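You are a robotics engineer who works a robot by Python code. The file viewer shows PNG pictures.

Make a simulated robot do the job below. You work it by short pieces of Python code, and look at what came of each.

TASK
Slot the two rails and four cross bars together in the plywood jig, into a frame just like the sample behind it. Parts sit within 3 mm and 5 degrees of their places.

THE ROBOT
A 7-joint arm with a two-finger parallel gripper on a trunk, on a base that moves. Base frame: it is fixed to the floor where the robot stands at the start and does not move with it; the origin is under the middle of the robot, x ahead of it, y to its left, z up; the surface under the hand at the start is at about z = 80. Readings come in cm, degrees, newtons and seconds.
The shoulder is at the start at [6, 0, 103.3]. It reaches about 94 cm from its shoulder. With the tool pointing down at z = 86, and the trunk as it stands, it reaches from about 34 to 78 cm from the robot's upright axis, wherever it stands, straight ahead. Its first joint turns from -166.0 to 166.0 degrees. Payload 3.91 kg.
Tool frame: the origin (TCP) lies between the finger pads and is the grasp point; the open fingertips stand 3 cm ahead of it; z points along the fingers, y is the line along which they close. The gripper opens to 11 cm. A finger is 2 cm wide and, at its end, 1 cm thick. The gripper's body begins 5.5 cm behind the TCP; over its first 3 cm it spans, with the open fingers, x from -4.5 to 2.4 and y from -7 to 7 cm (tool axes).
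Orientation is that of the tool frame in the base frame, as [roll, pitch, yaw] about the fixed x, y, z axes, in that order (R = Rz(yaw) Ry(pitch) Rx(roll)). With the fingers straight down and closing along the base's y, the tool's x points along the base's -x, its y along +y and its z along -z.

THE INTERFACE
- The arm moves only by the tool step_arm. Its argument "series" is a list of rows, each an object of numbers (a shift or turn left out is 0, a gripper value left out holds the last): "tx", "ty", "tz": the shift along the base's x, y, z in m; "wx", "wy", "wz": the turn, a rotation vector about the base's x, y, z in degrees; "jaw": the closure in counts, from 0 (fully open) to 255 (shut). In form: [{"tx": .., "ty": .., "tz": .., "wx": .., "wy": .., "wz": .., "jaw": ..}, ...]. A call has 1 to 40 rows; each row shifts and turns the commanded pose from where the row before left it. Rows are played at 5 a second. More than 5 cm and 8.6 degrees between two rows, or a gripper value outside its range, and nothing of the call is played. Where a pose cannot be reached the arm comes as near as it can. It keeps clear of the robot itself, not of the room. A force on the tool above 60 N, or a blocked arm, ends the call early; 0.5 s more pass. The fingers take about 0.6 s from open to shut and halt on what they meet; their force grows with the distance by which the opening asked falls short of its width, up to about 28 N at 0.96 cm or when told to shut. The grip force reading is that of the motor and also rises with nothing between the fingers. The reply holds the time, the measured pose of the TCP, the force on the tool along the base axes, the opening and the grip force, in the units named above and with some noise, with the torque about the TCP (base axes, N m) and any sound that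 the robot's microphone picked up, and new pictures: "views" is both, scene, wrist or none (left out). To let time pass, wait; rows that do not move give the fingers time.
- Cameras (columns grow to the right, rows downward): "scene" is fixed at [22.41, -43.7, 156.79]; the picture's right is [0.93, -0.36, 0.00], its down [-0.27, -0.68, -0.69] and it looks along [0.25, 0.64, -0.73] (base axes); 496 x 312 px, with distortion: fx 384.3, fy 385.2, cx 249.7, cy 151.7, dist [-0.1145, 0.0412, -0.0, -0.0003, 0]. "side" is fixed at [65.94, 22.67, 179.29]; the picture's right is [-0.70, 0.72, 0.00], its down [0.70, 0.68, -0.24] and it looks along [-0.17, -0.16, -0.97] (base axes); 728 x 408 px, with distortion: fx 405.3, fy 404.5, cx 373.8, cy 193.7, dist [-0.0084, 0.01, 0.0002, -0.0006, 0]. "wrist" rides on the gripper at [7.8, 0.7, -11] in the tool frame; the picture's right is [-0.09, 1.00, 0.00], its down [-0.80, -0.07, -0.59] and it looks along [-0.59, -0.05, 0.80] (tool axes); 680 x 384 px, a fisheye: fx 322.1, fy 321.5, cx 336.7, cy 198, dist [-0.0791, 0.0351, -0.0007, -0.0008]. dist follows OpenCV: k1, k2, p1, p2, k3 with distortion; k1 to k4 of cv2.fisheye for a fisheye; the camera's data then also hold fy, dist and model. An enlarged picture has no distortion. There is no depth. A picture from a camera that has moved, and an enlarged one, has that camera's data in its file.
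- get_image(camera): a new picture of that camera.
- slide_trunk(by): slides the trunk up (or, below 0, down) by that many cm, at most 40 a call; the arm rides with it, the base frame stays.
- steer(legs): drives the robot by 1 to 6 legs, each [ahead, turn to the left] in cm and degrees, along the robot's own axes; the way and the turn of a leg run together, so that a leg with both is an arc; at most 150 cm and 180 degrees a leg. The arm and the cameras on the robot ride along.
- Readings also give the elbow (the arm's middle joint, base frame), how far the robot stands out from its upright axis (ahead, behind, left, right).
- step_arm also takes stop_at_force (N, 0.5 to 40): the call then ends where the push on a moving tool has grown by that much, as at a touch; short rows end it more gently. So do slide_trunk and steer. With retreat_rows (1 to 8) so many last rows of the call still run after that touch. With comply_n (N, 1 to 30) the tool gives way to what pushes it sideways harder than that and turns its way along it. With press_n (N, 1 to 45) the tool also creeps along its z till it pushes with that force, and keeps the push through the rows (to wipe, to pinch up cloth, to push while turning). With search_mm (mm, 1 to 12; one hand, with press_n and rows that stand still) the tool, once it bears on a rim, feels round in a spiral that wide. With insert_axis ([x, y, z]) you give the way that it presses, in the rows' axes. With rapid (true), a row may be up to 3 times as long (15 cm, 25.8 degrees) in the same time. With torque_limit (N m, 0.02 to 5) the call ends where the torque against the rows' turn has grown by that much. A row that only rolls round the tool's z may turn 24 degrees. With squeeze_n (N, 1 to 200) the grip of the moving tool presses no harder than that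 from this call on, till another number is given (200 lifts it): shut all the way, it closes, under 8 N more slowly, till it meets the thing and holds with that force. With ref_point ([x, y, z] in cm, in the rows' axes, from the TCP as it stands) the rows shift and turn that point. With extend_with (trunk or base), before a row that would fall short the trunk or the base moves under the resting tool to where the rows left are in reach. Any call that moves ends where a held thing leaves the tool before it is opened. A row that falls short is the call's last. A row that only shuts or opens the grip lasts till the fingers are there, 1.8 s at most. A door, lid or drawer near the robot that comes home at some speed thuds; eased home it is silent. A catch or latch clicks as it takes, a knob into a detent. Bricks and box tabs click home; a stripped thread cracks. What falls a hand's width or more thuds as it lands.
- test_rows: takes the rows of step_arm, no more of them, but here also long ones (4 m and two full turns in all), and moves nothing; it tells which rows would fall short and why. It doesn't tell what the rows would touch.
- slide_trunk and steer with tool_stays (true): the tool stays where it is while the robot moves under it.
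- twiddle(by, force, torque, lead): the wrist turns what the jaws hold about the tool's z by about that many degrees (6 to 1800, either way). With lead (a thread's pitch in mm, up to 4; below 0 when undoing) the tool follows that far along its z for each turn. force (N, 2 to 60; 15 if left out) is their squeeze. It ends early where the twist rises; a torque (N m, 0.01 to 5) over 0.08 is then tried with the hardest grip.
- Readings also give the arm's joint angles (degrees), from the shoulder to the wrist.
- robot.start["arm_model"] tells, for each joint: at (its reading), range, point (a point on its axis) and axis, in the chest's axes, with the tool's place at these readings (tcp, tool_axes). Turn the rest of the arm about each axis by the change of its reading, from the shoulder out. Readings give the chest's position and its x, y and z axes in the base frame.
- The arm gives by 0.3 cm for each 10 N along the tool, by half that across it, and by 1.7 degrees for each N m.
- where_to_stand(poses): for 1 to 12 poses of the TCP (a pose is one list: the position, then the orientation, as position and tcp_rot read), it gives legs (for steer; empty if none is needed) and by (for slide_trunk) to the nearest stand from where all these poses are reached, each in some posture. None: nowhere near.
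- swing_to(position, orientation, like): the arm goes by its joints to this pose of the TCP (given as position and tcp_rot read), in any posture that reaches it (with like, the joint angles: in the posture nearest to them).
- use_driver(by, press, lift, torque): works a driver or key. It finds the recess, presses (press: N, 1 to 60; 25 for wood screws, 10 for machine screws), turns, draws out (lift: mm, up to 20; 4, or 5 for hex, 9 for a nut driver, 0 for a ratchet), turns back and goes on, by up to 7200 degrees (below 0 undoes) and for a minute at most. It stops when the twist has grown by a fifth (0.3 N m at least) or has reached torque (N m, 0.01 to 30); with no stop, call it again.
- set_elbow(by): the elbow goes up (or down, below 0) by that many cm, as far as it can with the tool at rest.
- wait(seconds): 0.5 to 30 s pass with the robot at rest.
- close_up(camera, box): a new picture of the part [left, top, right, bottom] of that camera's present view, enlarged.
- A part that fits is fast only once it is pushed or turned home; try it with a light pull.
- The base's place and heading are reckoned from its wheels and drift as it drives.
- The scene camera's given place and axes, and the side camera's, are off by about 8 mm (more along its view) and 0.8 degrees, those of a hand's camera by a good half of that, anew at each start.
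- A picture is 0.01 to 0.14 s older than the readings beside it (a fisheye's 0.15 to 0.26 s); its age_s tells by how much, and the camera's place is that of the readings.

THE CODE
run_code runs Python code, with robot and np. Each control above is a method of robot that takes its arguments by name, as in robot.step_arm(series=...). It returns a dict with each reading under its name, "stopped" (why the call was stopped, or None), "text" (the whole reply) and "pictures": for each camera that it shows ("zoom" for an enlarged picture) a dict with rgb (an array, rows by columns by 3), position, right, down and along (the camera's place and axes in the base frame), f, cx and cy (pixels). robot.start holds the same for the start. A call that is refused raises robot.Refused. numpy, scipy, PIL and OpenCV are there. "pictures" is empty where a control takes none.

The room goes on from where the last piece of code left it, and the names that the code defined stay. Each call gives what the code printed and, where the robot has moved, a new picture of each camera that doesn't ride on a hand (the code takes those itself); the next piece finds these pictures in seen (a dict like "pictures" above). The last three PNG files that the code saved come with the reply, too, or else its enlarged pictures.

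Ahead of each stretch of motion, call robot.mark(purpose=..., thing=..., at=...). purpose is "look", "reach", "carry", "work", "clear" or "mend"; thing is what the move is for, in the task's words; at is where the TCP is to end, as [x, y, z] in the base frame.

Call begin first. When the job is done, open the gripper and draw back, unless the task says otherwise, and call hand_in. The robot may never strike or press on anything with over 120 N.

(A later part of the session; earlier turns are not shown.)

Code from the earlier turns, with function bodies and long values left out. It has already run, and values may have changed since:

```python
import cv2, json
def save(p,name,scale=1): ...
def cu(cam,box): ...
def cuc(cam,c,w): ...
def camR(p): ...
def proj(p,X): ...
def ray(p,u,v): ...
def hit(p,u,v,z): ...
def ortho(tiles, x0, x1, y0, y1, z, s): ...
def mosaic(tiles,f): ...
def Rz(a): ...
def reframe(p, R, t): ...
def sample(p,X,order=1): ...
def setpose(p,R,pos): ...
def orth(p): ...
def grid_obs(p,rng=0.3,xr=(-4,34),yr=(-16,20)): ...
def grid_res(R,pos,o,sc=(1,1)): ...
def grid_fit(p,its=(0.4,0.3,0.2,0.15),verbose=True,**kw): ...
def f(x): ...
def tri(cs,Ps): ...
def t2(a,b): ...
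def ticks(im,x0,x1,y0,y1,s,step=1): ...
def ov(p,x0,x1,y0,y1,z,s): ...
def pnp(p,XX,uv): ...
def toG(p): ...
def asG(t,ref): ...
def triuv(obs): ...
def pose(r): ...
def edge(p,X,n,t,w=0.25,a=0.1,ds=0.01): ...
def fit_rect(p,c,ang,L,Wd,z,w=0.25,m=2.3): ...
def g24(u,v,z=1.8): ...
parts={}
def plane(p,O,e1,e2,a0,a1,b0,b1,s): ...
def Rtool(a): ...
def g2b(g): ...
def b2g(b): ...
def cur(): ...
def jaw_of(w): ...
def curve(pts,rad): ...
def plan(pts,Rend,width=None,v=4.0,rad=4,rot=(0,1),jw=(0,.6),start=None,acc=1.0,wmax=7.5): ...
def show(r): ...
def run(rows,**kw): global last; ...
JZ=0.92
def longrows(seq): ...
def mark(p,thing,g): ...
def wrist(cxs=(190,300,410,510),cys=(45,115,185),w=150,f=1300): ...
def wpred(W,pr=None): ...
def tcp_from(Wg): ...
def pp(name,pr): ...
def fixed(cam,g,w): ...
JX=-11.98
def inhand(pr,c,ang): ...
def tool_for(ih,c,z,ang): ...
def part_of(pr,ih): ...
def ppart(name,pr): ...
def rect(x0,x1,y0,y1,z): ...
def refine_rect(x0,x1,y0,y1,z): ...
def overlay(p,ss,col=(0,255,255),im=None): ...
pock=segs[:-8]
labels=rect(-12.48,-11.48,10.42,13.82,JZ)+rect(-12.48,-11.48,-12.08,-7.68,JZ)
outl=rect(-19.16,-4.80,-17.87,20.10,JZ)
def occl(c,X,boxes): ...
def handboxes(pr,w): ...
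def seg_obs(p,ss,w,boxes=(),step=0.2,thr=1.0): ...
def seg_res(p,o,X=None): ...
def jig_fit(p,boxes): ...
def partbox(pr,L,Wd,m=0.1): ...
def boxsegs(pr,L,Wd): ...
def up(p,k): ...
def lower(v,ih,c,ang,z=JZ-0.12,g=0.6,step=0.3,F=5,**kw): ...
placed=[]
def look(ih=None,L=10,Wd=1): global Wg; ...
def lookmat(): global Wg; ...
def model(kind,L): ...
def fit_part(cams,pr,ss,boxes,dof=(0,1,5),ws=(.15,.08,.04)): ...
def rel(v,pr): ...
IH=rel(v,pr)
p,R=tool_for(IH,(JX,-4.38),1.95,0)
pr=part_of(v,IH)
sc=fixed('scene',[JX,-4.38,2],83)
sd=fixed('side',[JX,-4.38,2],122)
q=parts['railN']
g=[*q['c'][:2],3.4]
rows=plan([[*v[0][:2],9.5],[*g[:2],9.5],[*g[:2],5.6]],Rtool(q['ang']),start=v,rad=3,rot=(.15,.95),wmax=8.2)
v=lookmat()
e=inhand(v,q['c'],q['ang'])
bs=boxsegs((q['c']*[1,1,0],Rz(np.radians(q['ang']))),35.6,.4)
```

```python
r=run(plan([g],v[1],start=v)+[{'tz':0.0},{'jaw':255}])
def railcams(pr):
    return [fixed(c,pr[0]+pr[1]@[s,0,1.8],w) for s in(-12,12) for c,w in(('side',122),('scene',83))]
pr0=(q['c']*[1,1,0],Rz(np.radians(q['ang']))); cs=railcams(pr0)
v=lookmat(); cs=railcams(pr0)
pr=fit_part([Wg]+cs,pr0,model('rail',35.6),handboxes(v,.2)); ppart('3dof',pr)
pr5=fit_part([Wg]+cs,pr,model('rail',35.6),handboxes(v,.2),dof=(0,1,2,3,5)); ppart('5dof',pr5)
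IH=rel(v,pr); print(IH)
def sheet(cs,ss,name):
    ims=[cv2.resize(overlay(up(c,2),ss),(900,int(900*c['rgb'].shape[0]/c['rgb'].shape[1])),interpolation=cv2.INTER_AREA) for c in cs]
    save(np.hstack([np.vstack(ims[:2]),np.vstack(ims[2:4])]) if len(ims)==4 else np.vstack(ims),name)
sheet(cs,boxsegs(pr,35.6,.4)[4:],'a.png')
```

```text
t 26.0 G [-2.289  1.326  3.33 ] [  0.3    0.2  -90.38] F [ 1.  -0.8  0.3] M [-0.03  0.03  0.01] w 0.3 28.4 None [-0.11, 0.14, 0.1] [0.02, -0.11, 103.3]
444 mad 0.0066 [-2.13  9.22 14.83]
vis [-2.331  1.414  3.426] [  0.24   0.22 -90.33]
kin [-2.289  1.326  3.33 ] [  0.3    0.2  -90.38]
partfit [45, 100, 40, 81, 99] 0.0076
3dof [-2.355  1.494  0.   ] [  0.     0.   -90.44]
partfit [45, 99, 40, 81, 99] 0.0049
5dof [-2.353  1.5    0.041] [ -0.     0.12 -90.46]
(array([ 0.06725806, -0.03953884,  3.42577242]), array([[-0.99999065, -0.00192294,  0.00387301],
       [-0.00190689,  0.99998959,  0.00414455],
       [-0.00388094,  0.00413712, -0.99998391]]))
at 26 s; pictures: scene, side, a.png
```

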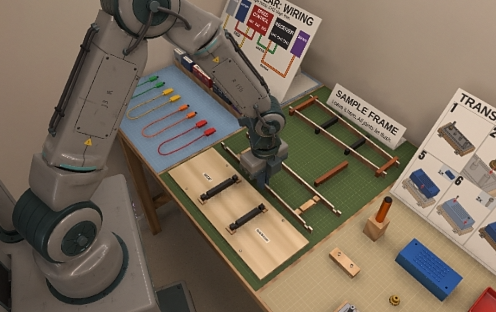

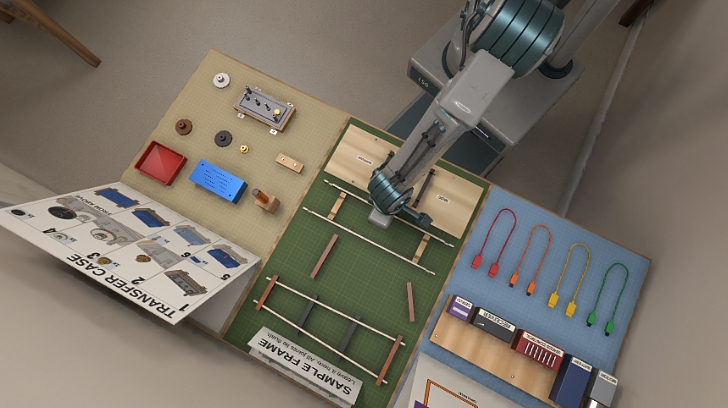

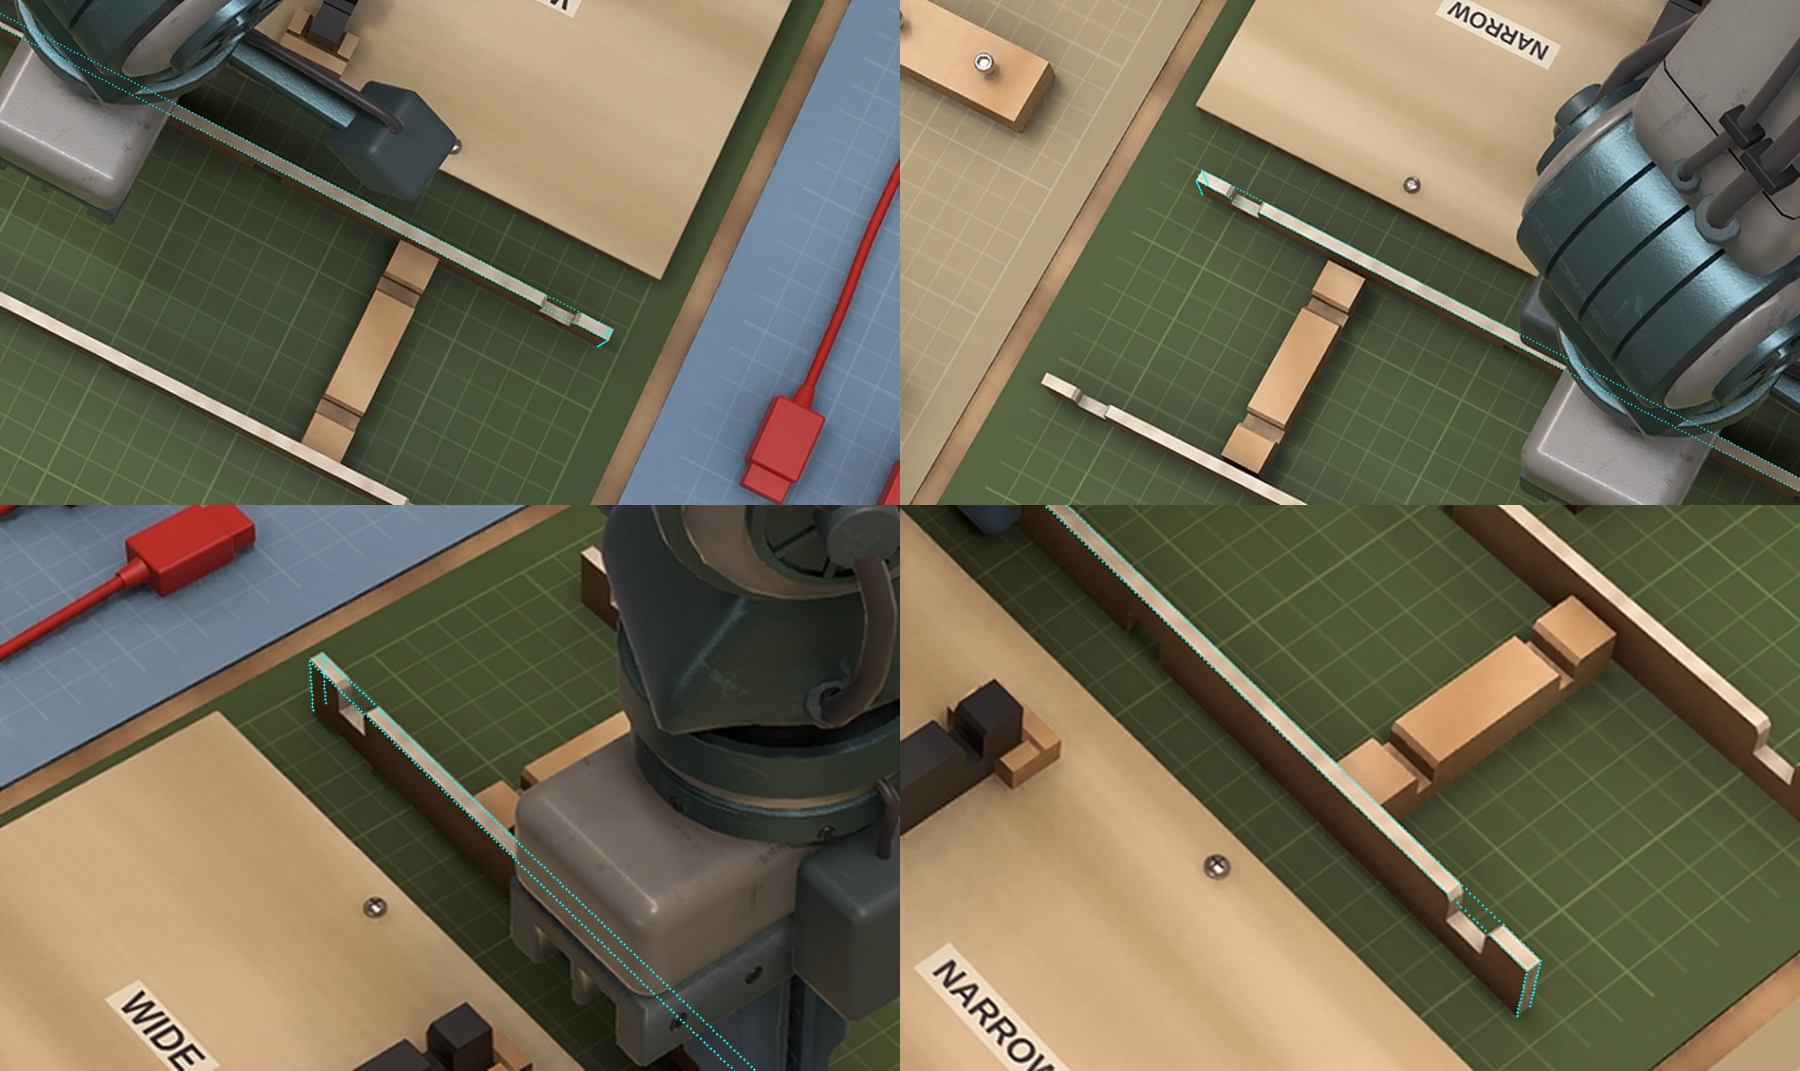

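```python
cN=(JX-3.70+.025,1.11); aN=-87.42
p,R=tool_for(IH,cN,3.1,aN)
mark('carry','near rail',tool_for(IH,cN,JZ,aN)[0])
r=run(plan([[*v[0][:2],9.0],[*p[:2],9.0],p],R,start=v,rad=[3,2],rot=(.25,.9),v=3,acc=.8)+[{'tz':0.0}])
v=look(IH,35.6,.4); pr=part_of(v,IH); cs=railcams(pr)
pr5=fit_part([Wg]+cs,pr,model('rail',35.6),handboxes(v,.2),dof=(0,1,2,3,5)); ppart('5dof',pr5)
sheet(cs,boxsegs(pr5,35.6,.4)[4:],'a.png')
bl=[]
for yc,L in((6.62,10.7),(-4.38,9.71)):
    n=L/2-1.4
    for a,b in((-L/2,-n-.38),(-n+.38,n-.38),(n+.38,L/2)): bl+=rect(JX+a,JX+b,yc-.5,yc+.5,JZ+1.8)
save(overlay(Wg,boxsegs(pr5,35.6,.4)+bl+labels+outl)[400:1800,600:2600],'b.png',.75)
```

```text
t 28.5 G [-15.636   0.873   6.33 ] [  0.     0.   -87.58] F [-0.3  0.9 -0.7] M [ 0.03 -0.02  0.04] w 0.3 27.7 None [-0.11, 0.14, 0.1] [0.01, -0.13, 103.3]
jigfit 82 357 0.0047
vis [-15.675   1.041   6.645] [-1.000e-02 -1.000e-02 -8.755e+01]
kin [-15.636   0.873   6.33 ] [  0.     0.   -87.58]
part [-15.718   1.107   3.219] [ -0.25  -0.23 -87.66]
partfit [47, 100, 15, 83, 93] 0.0042
5dof [-15.727   1.051   3.11 ] [ -0.24  -0.13 -87.65]
at 29 s; pictures: scene, side, a.png, b.png
```

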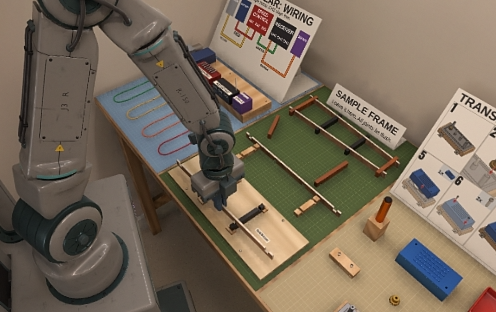

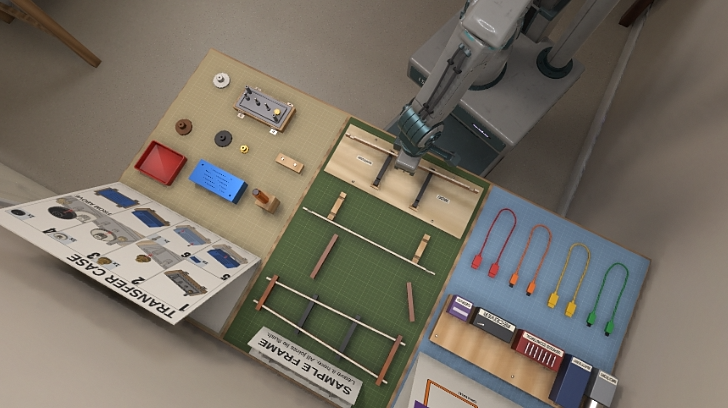

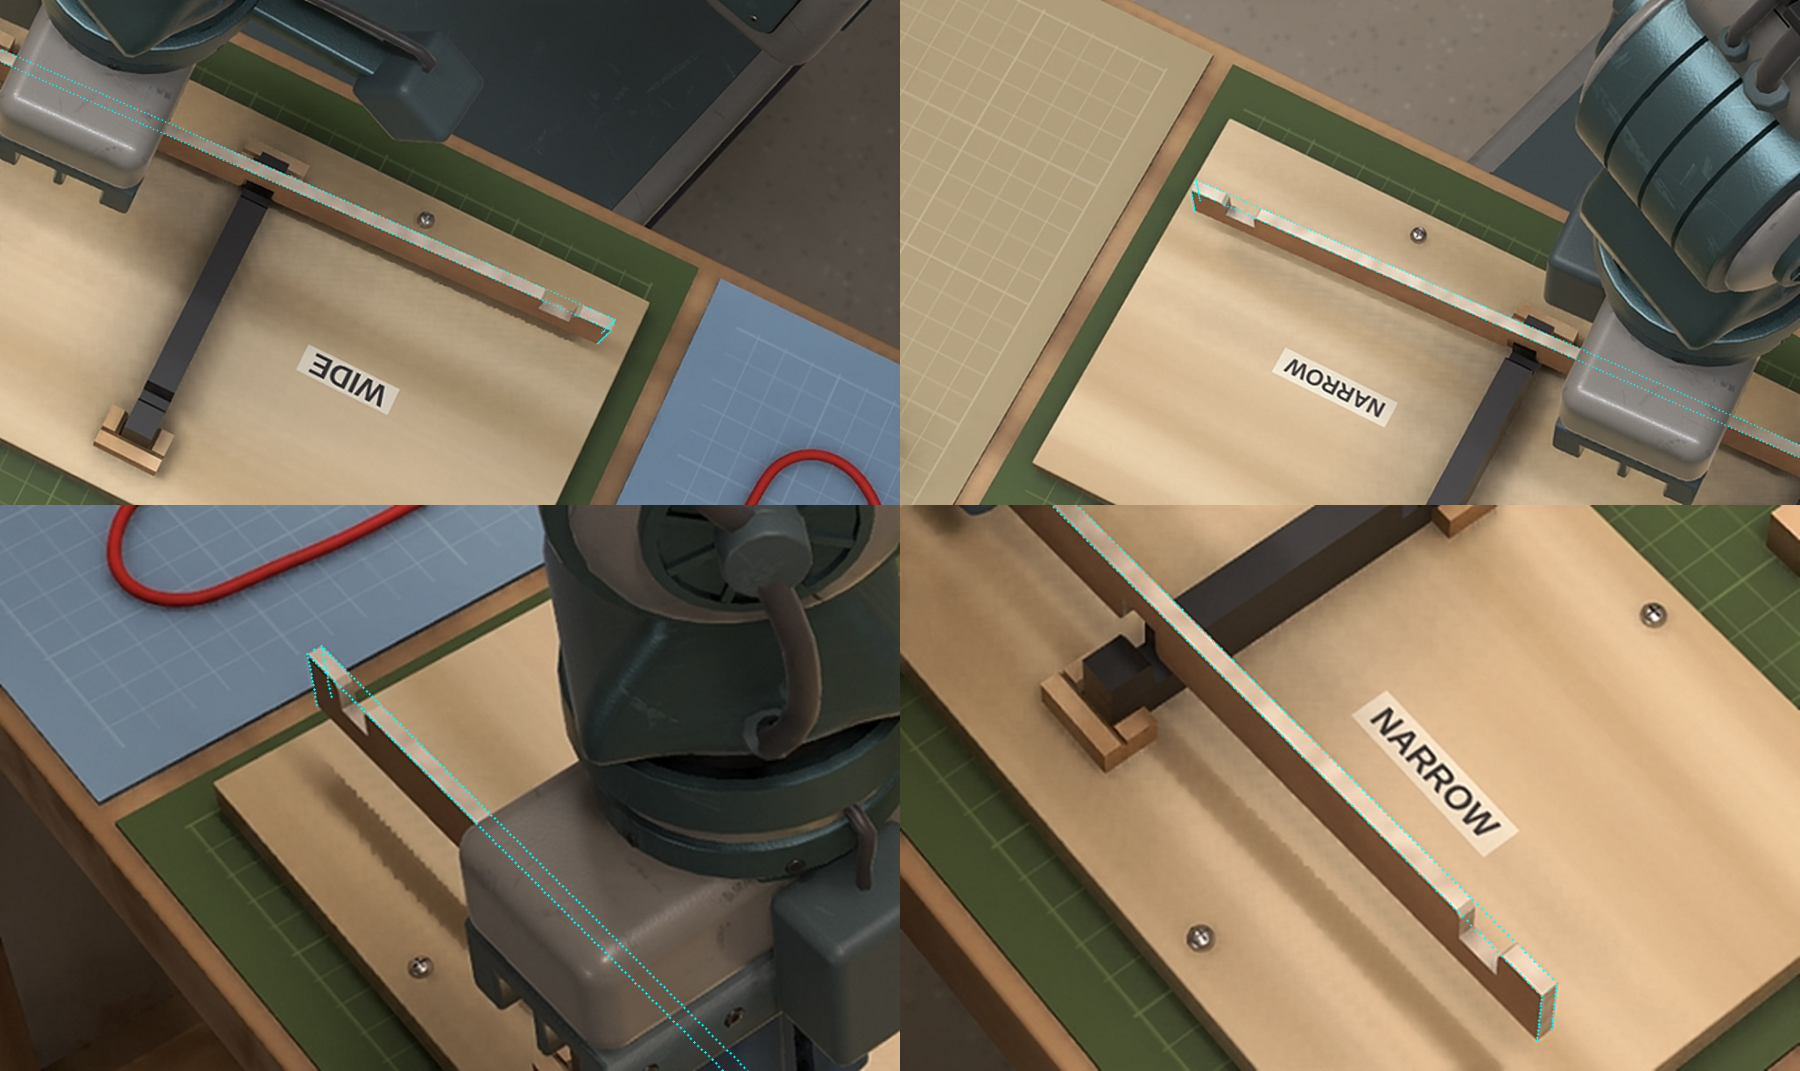

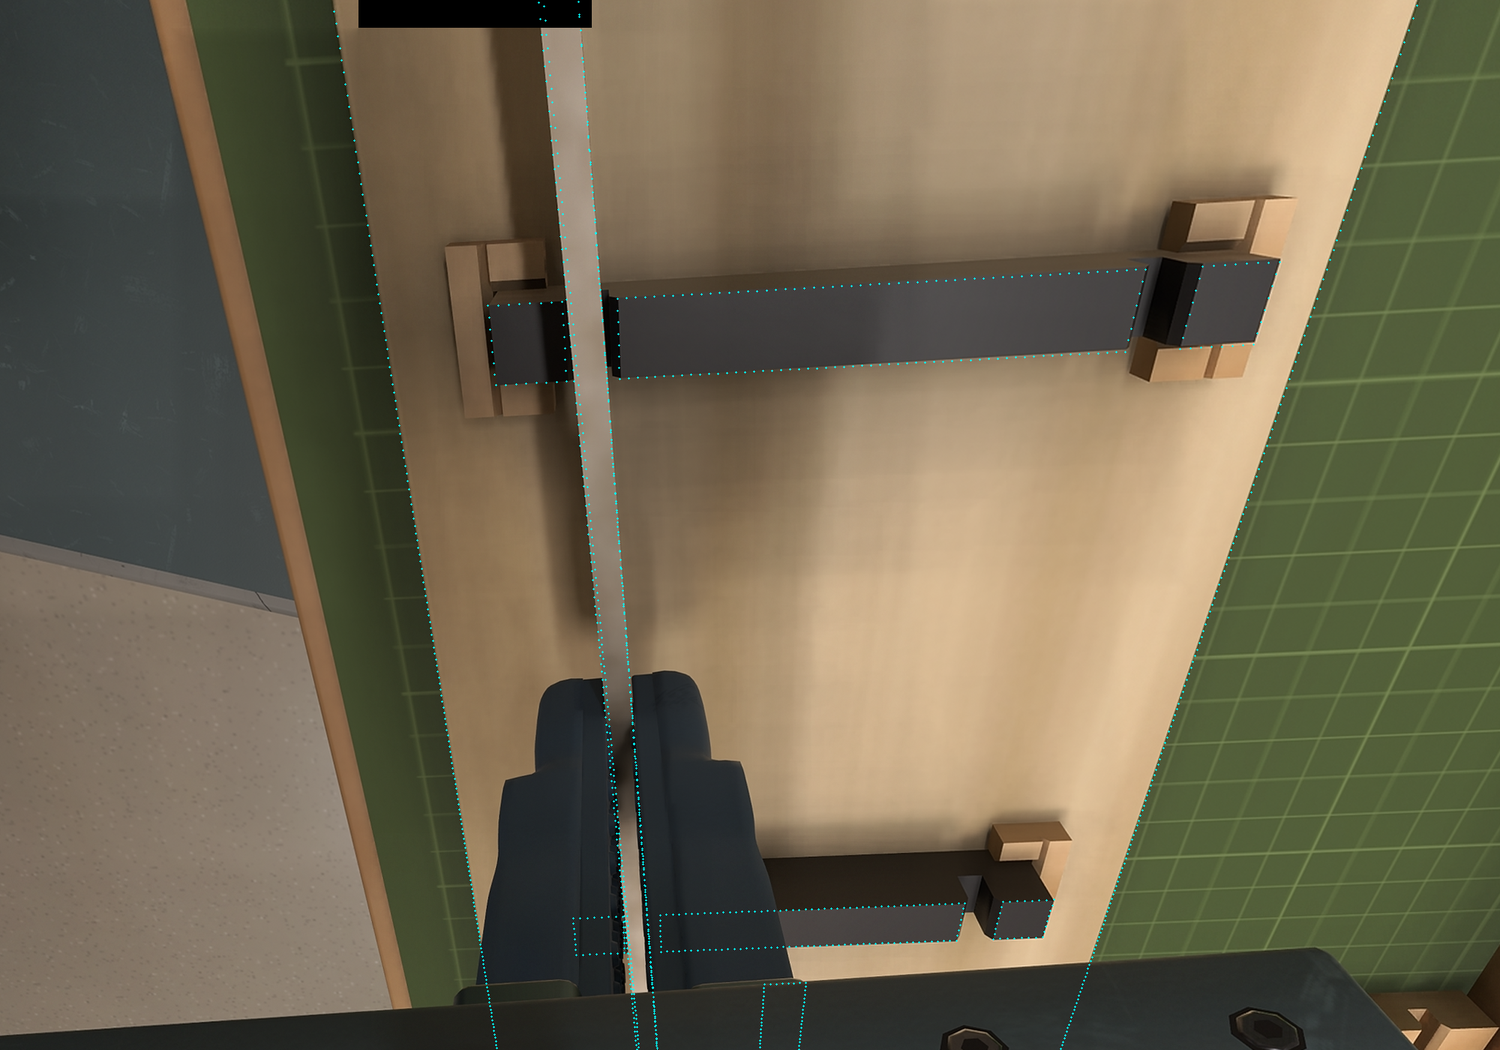

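```python
v=look(IH,35.6,.4); pr=part_of(v,IH); cs=railcams(pr)
pr5=fit_part(cs,pr5,model('rail',35.6),handboxes(v,.2),dof=(0,1,2,3,5)); ppart('5dof',pr5)
B={}
for k,yc,L in(('L',6.62,10.7),('S',-4.38,9.71)):
    c=[Wg,fixed('side',[JX,yc,2],122),fixed('scene',[JX,yc,2],83)]
    B[k]=fit_part(c,(np.array([JX,yc,JZ]),np.eye(3)),model('black',L),handboxes(v,.2)+[partbox(pr5,35.6,.4)],ws=(.08,.04)); ppart(k,B[k])
```

```text
jigfit 82 357 0.0049
vis [-15.675   1.041   6.646] [-1.000e-02 -1.000e-02 -8.755e+01]
kin [-15.636   0.873   6.33 ] [  0.     0.   -87.58]
part [-15.718   1.107   3.22 ] [ -0.25  -0.23 -87.66]
partfit [100, 15, 83, 93] 0.0039
5dof [-15.728   1.051   3.109] [ -0.24  -0.13 -87.65]
partfit [86, 80, 0] 0.0035
L [-11.966   6.642   0.92 ] [0.  0.  0.2]
partfit [18, 45, 77] 0.0026
S [-11.971  -4.417   0.92 ] [0.   0.   0.02]
at 29 s; pictures: 333_zoom.png, 334_zoom.png, 335_zoom.png
```

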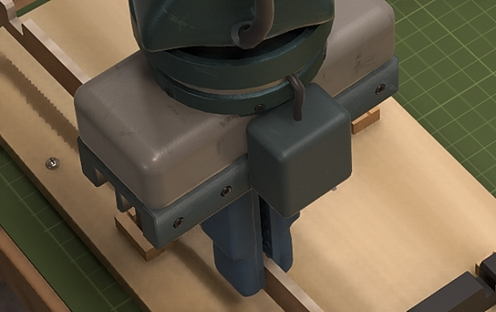

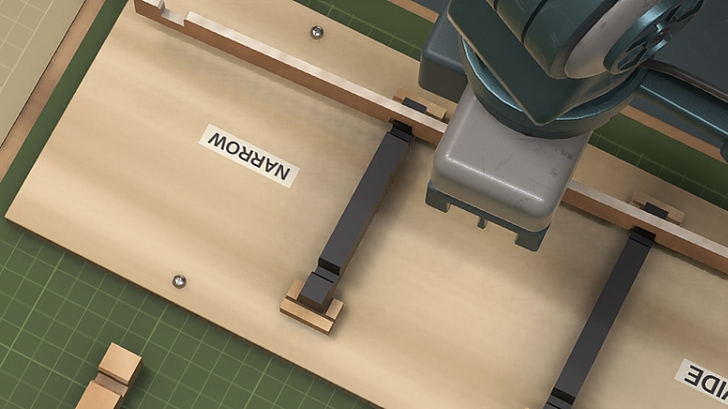

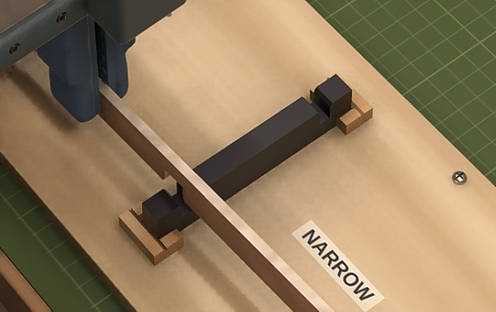

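```python
IH=rel(v,(pr5[0]-[0,0,.03],pr5[1]))
r=lower(v,IH,(-15.675,1.105),-87.44,g=.6,step=.35,F=6)
pr=(np.array([-15.67,1.105,JZ]),Rz(np.radians(-87.44))); v=look(IH,35.6,.4); cs=railcams(pr)
pr5=fit_part(cs,part_of(v,IH),model('rail',35.6),handboxes(v,.2),dof=(0,1,2,3,5)); ppart('5dof',pr5)
sheet(cs,boxsegs(pr,35.6,.4)[4:],'a.png')
```

```text
t 31.0 G [-15.654   1.025   4.21 ] [  0.1    0.1  -87.58] F [-1.4 -0.3  4.8] M [ 0.1   0.03 -0.01] w 0.3 27.9 None [-0.11, 0.14, 0.1] [-0.0, 0.03, 103.39]
jigfit 70 253 0.0046
vis [-15.603   1.081   4.276] [ 1.200e-01  7.000e-02 -8.759e+01]
kin [-15.654   1.025   4.21 ] [  0.1    0.1  -87.58]
part [-15.648   1.096   0.71 ] [-1.100e-01 -5.000e-02 -8.768e+01]
partfit [100, 15, 84, 93] 0.0047
5dof [-15.639   1.158   0.91 ] [-1.100e-01 -4.000e-02 -8.763e+01]
at 31 s; pictures: scene, side, a.png
```

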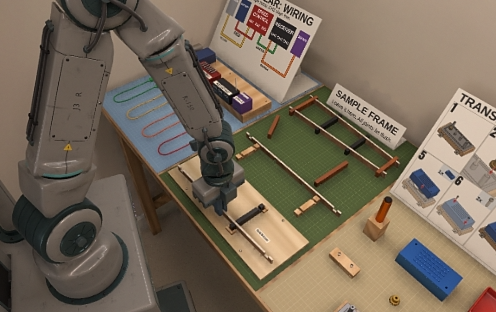

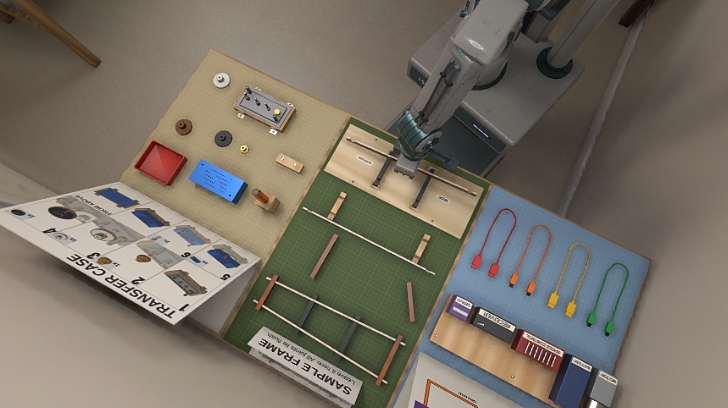

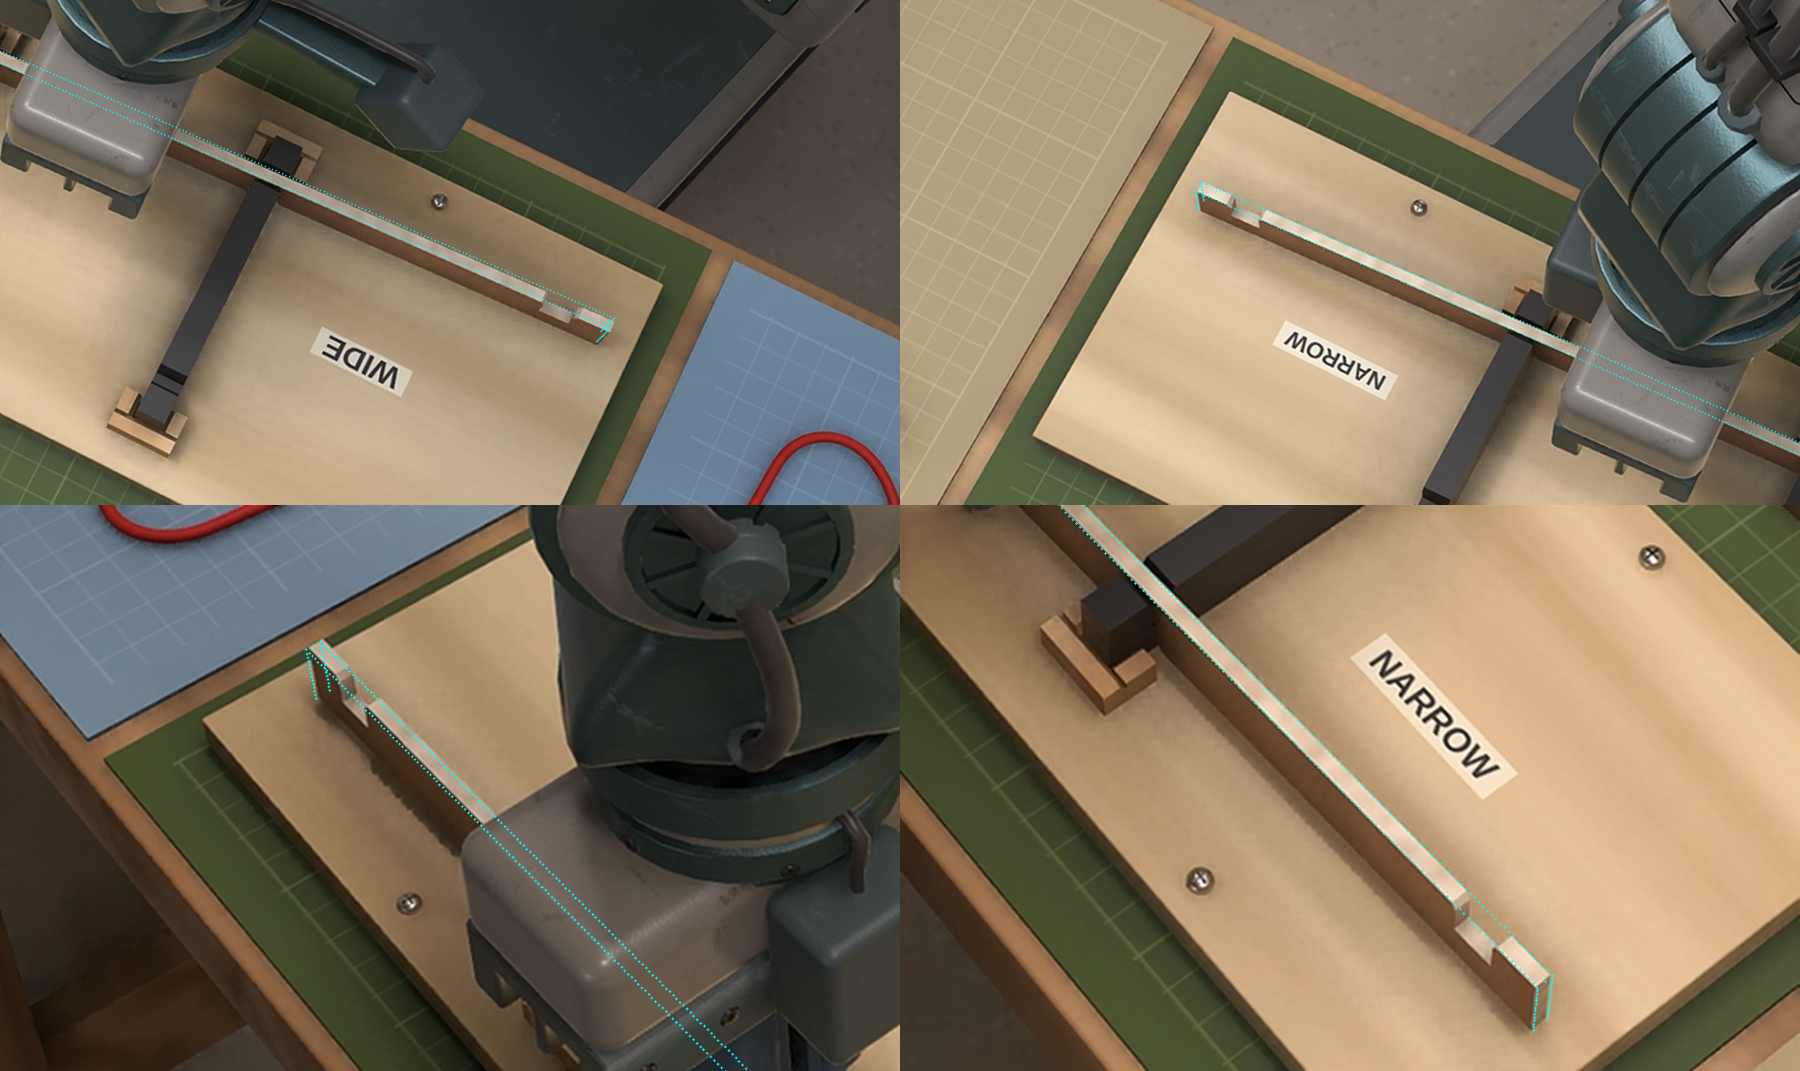

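```python
RN=pr5; placed.append(partbox(RN,35.6,.4))
mark('clear','near rail',v[0]); run([{'jaw':jaw_of(2.2)}])
q=parts['railF']; g=[q['c'][0]+.05,q['c'][1],3.5]; mark('reach','far rail',g)
rows=plan([[*v[0][:2],9.0],[*g[:2],9.0],g],Rtool(q['ang']+.1),start=v,rad=3,rot=(.15,.85)); print(len(rows))
r=run(rows+[{'tz':0.0}])
v=lookmat(); e=inhand(v,q['c'],q['ang']); print(e[0])
if r['stopped'] is None and abs(e[0][0])<.3 and abs(e[0][1]+.04)<.15 and 3.1<e[0][2]<3.7:
    run([{'jaw':255}]); v=lookmat()
    pr0=(q['c']*[1,1,0],Rz(np.radians(q['ang']))); cs=railcams(pr0)
    pr=fit_part([Wg]+cs,pr0,model('rail',35.6),handboxes(v,.2)); ppart('3dof',pr)
    pr5=fit_part([Wg]+cs,pr,model('rail',35.6),handboxes(v,.2),dof=(0,1,2,3,5)); ppart('5dof',pr5)
    IH=rel(v,pr); print(IH); sheet(cs,boxsegs(pr,35.6,.4)[4:],'a.png')
```

```text
t 32.0 G [-15.648   1.044   4.21 ] [  0.1    0.   -87.58] F [0.7 0.1 0.1] M [ 0.01 -0.02  0.03] w 2.21 0.0 None [-0.11, 0.14, 0.1] [0.01, 0.04, 103.38]
12
t 34.8 G [5.884 0.295 3.34 ] [ -0.1    0.   -88.88] F [-1.6  0.4  0.3] M [ 0.    0.   -0.01] w 2.21 0.1 None [-0.11, 0.14, 0.1] [0.02, 0.05, 103.38]
716 mad 0.0074 [ 5.98  8.17 14.85]
vis [5.92  0.325 3.466] [-6.000e-02  4.000e-02 -8.886e+01]
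kin [5.884 0.295 3.34 ] [ -0.1    0.   -88.88]
[ 0.00651009 -0.05504885  3.46590967]
t 35.4 G [5.897 0.301 3.33 ] [ -0.1    0.   -88.88] F [0.1 0.1 0.2] M [ 0.04  0.01 -0.05] w 0.29 27.7 None [-0.11, 0.14, 0.1] [0.02, 0.05, 103.38]
748 mad 0.0075 [ 5.98  8.17 14.76]
vis [5.934 0.33  3.381] [ 1.000e-02  6.000e-02 -8.889e+01]
kin [5.897 0.301 3.33 ] [ -0.1    0.   -88.88]
partfit [47, 83, 55, 78, 103] 0.0047
3dof [5.906 0.334 0.   ] [  0.     0.   -89.18]
partfit [47, 82, 55, 78, 103] 0.0048
5dof [5.906e+00 3.390e-01 3.000e-03] [-0.000e+00 -3.000e-02 -8.919e+01]
(array([ 4.87150342e-04, -2.83197154e-02,  3.38079911e+00]), array([[-9.99986345e-01, -5.11738648e-03,  1.05925952e-03],
       [-5.11722329e-03,  9.99986895e-01,  1.56707599e-04],
       [-1.06004757e-03,  1.51284992e-04, -9.99999427e-01]]))
at 35 s; pictures: scene, side, a.png
```

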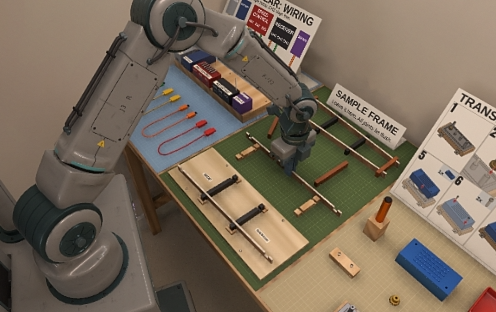

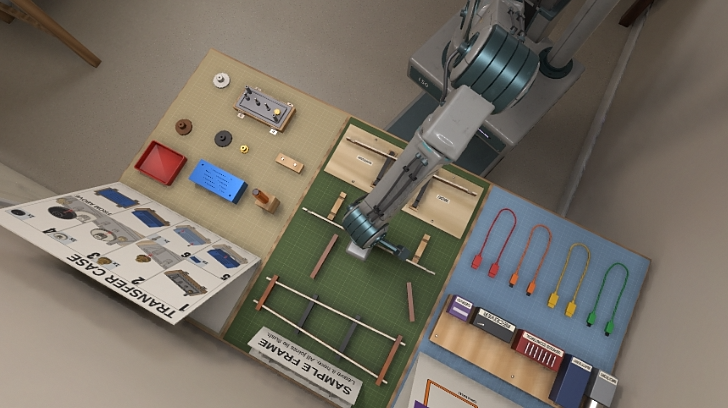

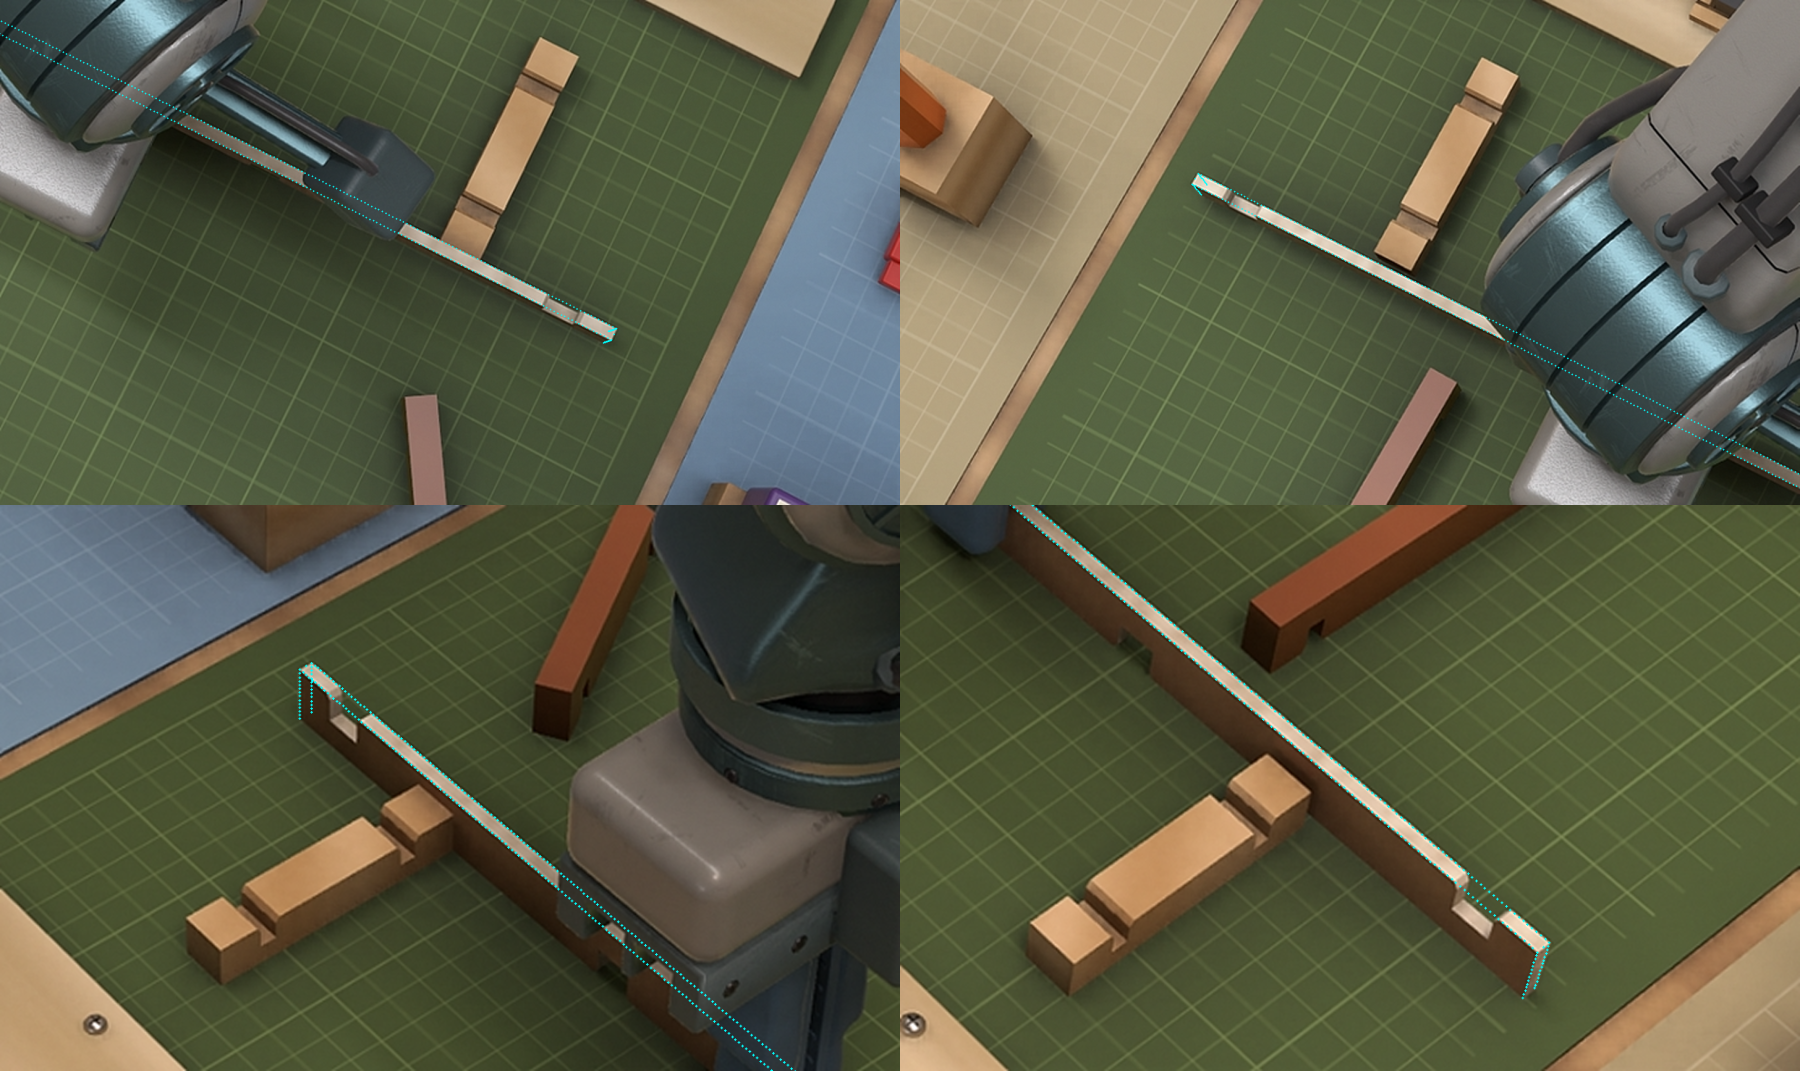

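```python
RN=fit_part(railcams(RN),RN,model('rail',35.6),handboxes(v,.2),dof=(0,1,2,3,5)); ppart('RN',RN)
for k,yc,L in(('L',6.62,10.7),('S',-4.38,9.71)):
    c=[fixed('side',[JX,yc,2],122),fixed('scene',[JX,yc,2],83)]
    B[k]=fit_part(c,(np.array([JX,yc,JZ]),np.eye(3)),model('black',L),handboxes(v,.2)+[partbox(RN,35.6,.4)],ws=(.08,.04)); ppart(k,B[k])
cF=(JX+3.70+.03,1.13); aF=-92.68
p,R=tool_for(IH,cF,3.1,aF)
mark('carry','far rail',tool_for(IH,cF,JZ,aF)[0])
r=run(plan([[*v[0][:2],9.0],[*p[:2],9.0],p],R,start=v,rad=[3,2],rot=(.25,.9),v=3,acc=.8)+[{'tz':0.0}]*2)
v=look(IH,35.6,.4); pr=part_of(v,IH); cs=railcams(pr)
pr5=fit_part(cs,pr,model('rail',35.6),handboxes(v,.2),dof=(0,1,2,3,5)); ppart('5dof',pr5)
sheet(cs,boxsegs(pr5,35.6,.4)[4:],'a.png')
save(overlay(Wg,boxsegs(pr5,35.6,.4)+bl+labels+outl)[400:1800,200:2200],'b.png',.75)
```

```text
partfit [89, 103, 98, 93] 0.0046
RN [-15.632   1.172   0.906] [-1.100e-01 -5.000e-02 -8.759e+01]
partfit [70, 84] 0.0064
L [-11.934   6.65    0.92 ] [0.   0.   0.11]
partfit [84, 85] 0.0032
S [-11.944  -4.345   0.92 ] [0.   0.   0.01]
t 38.1 G [-8.223  1.079  6.41 ] [  0.1    0.2  -92.48] F [ 0.2 -0.5 -0.7] M [-0.03  0.01 -0.02] w 0.29 27.3 None [-0.11, 0.14, 0.1] [0.01, 0.04, 103.38]
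jigfit 95 673 0.0061
vis [-8.198  1.126  6.489] [  0.17   0.17 -92.48]
kin [-8.223  1.079  6.41 ] [  0.1    0.2  -92.48]
part [-8.217  1.137  3.108] [  0.16   0.11 -92.78]
partfit [102, 21, 77, 92] 0.0039
5dof [-8.226  1.151  3.128] [  0.15   0.16 -92.5 ]
at 38 s; pictures: scene, side, a.png, b.png
```

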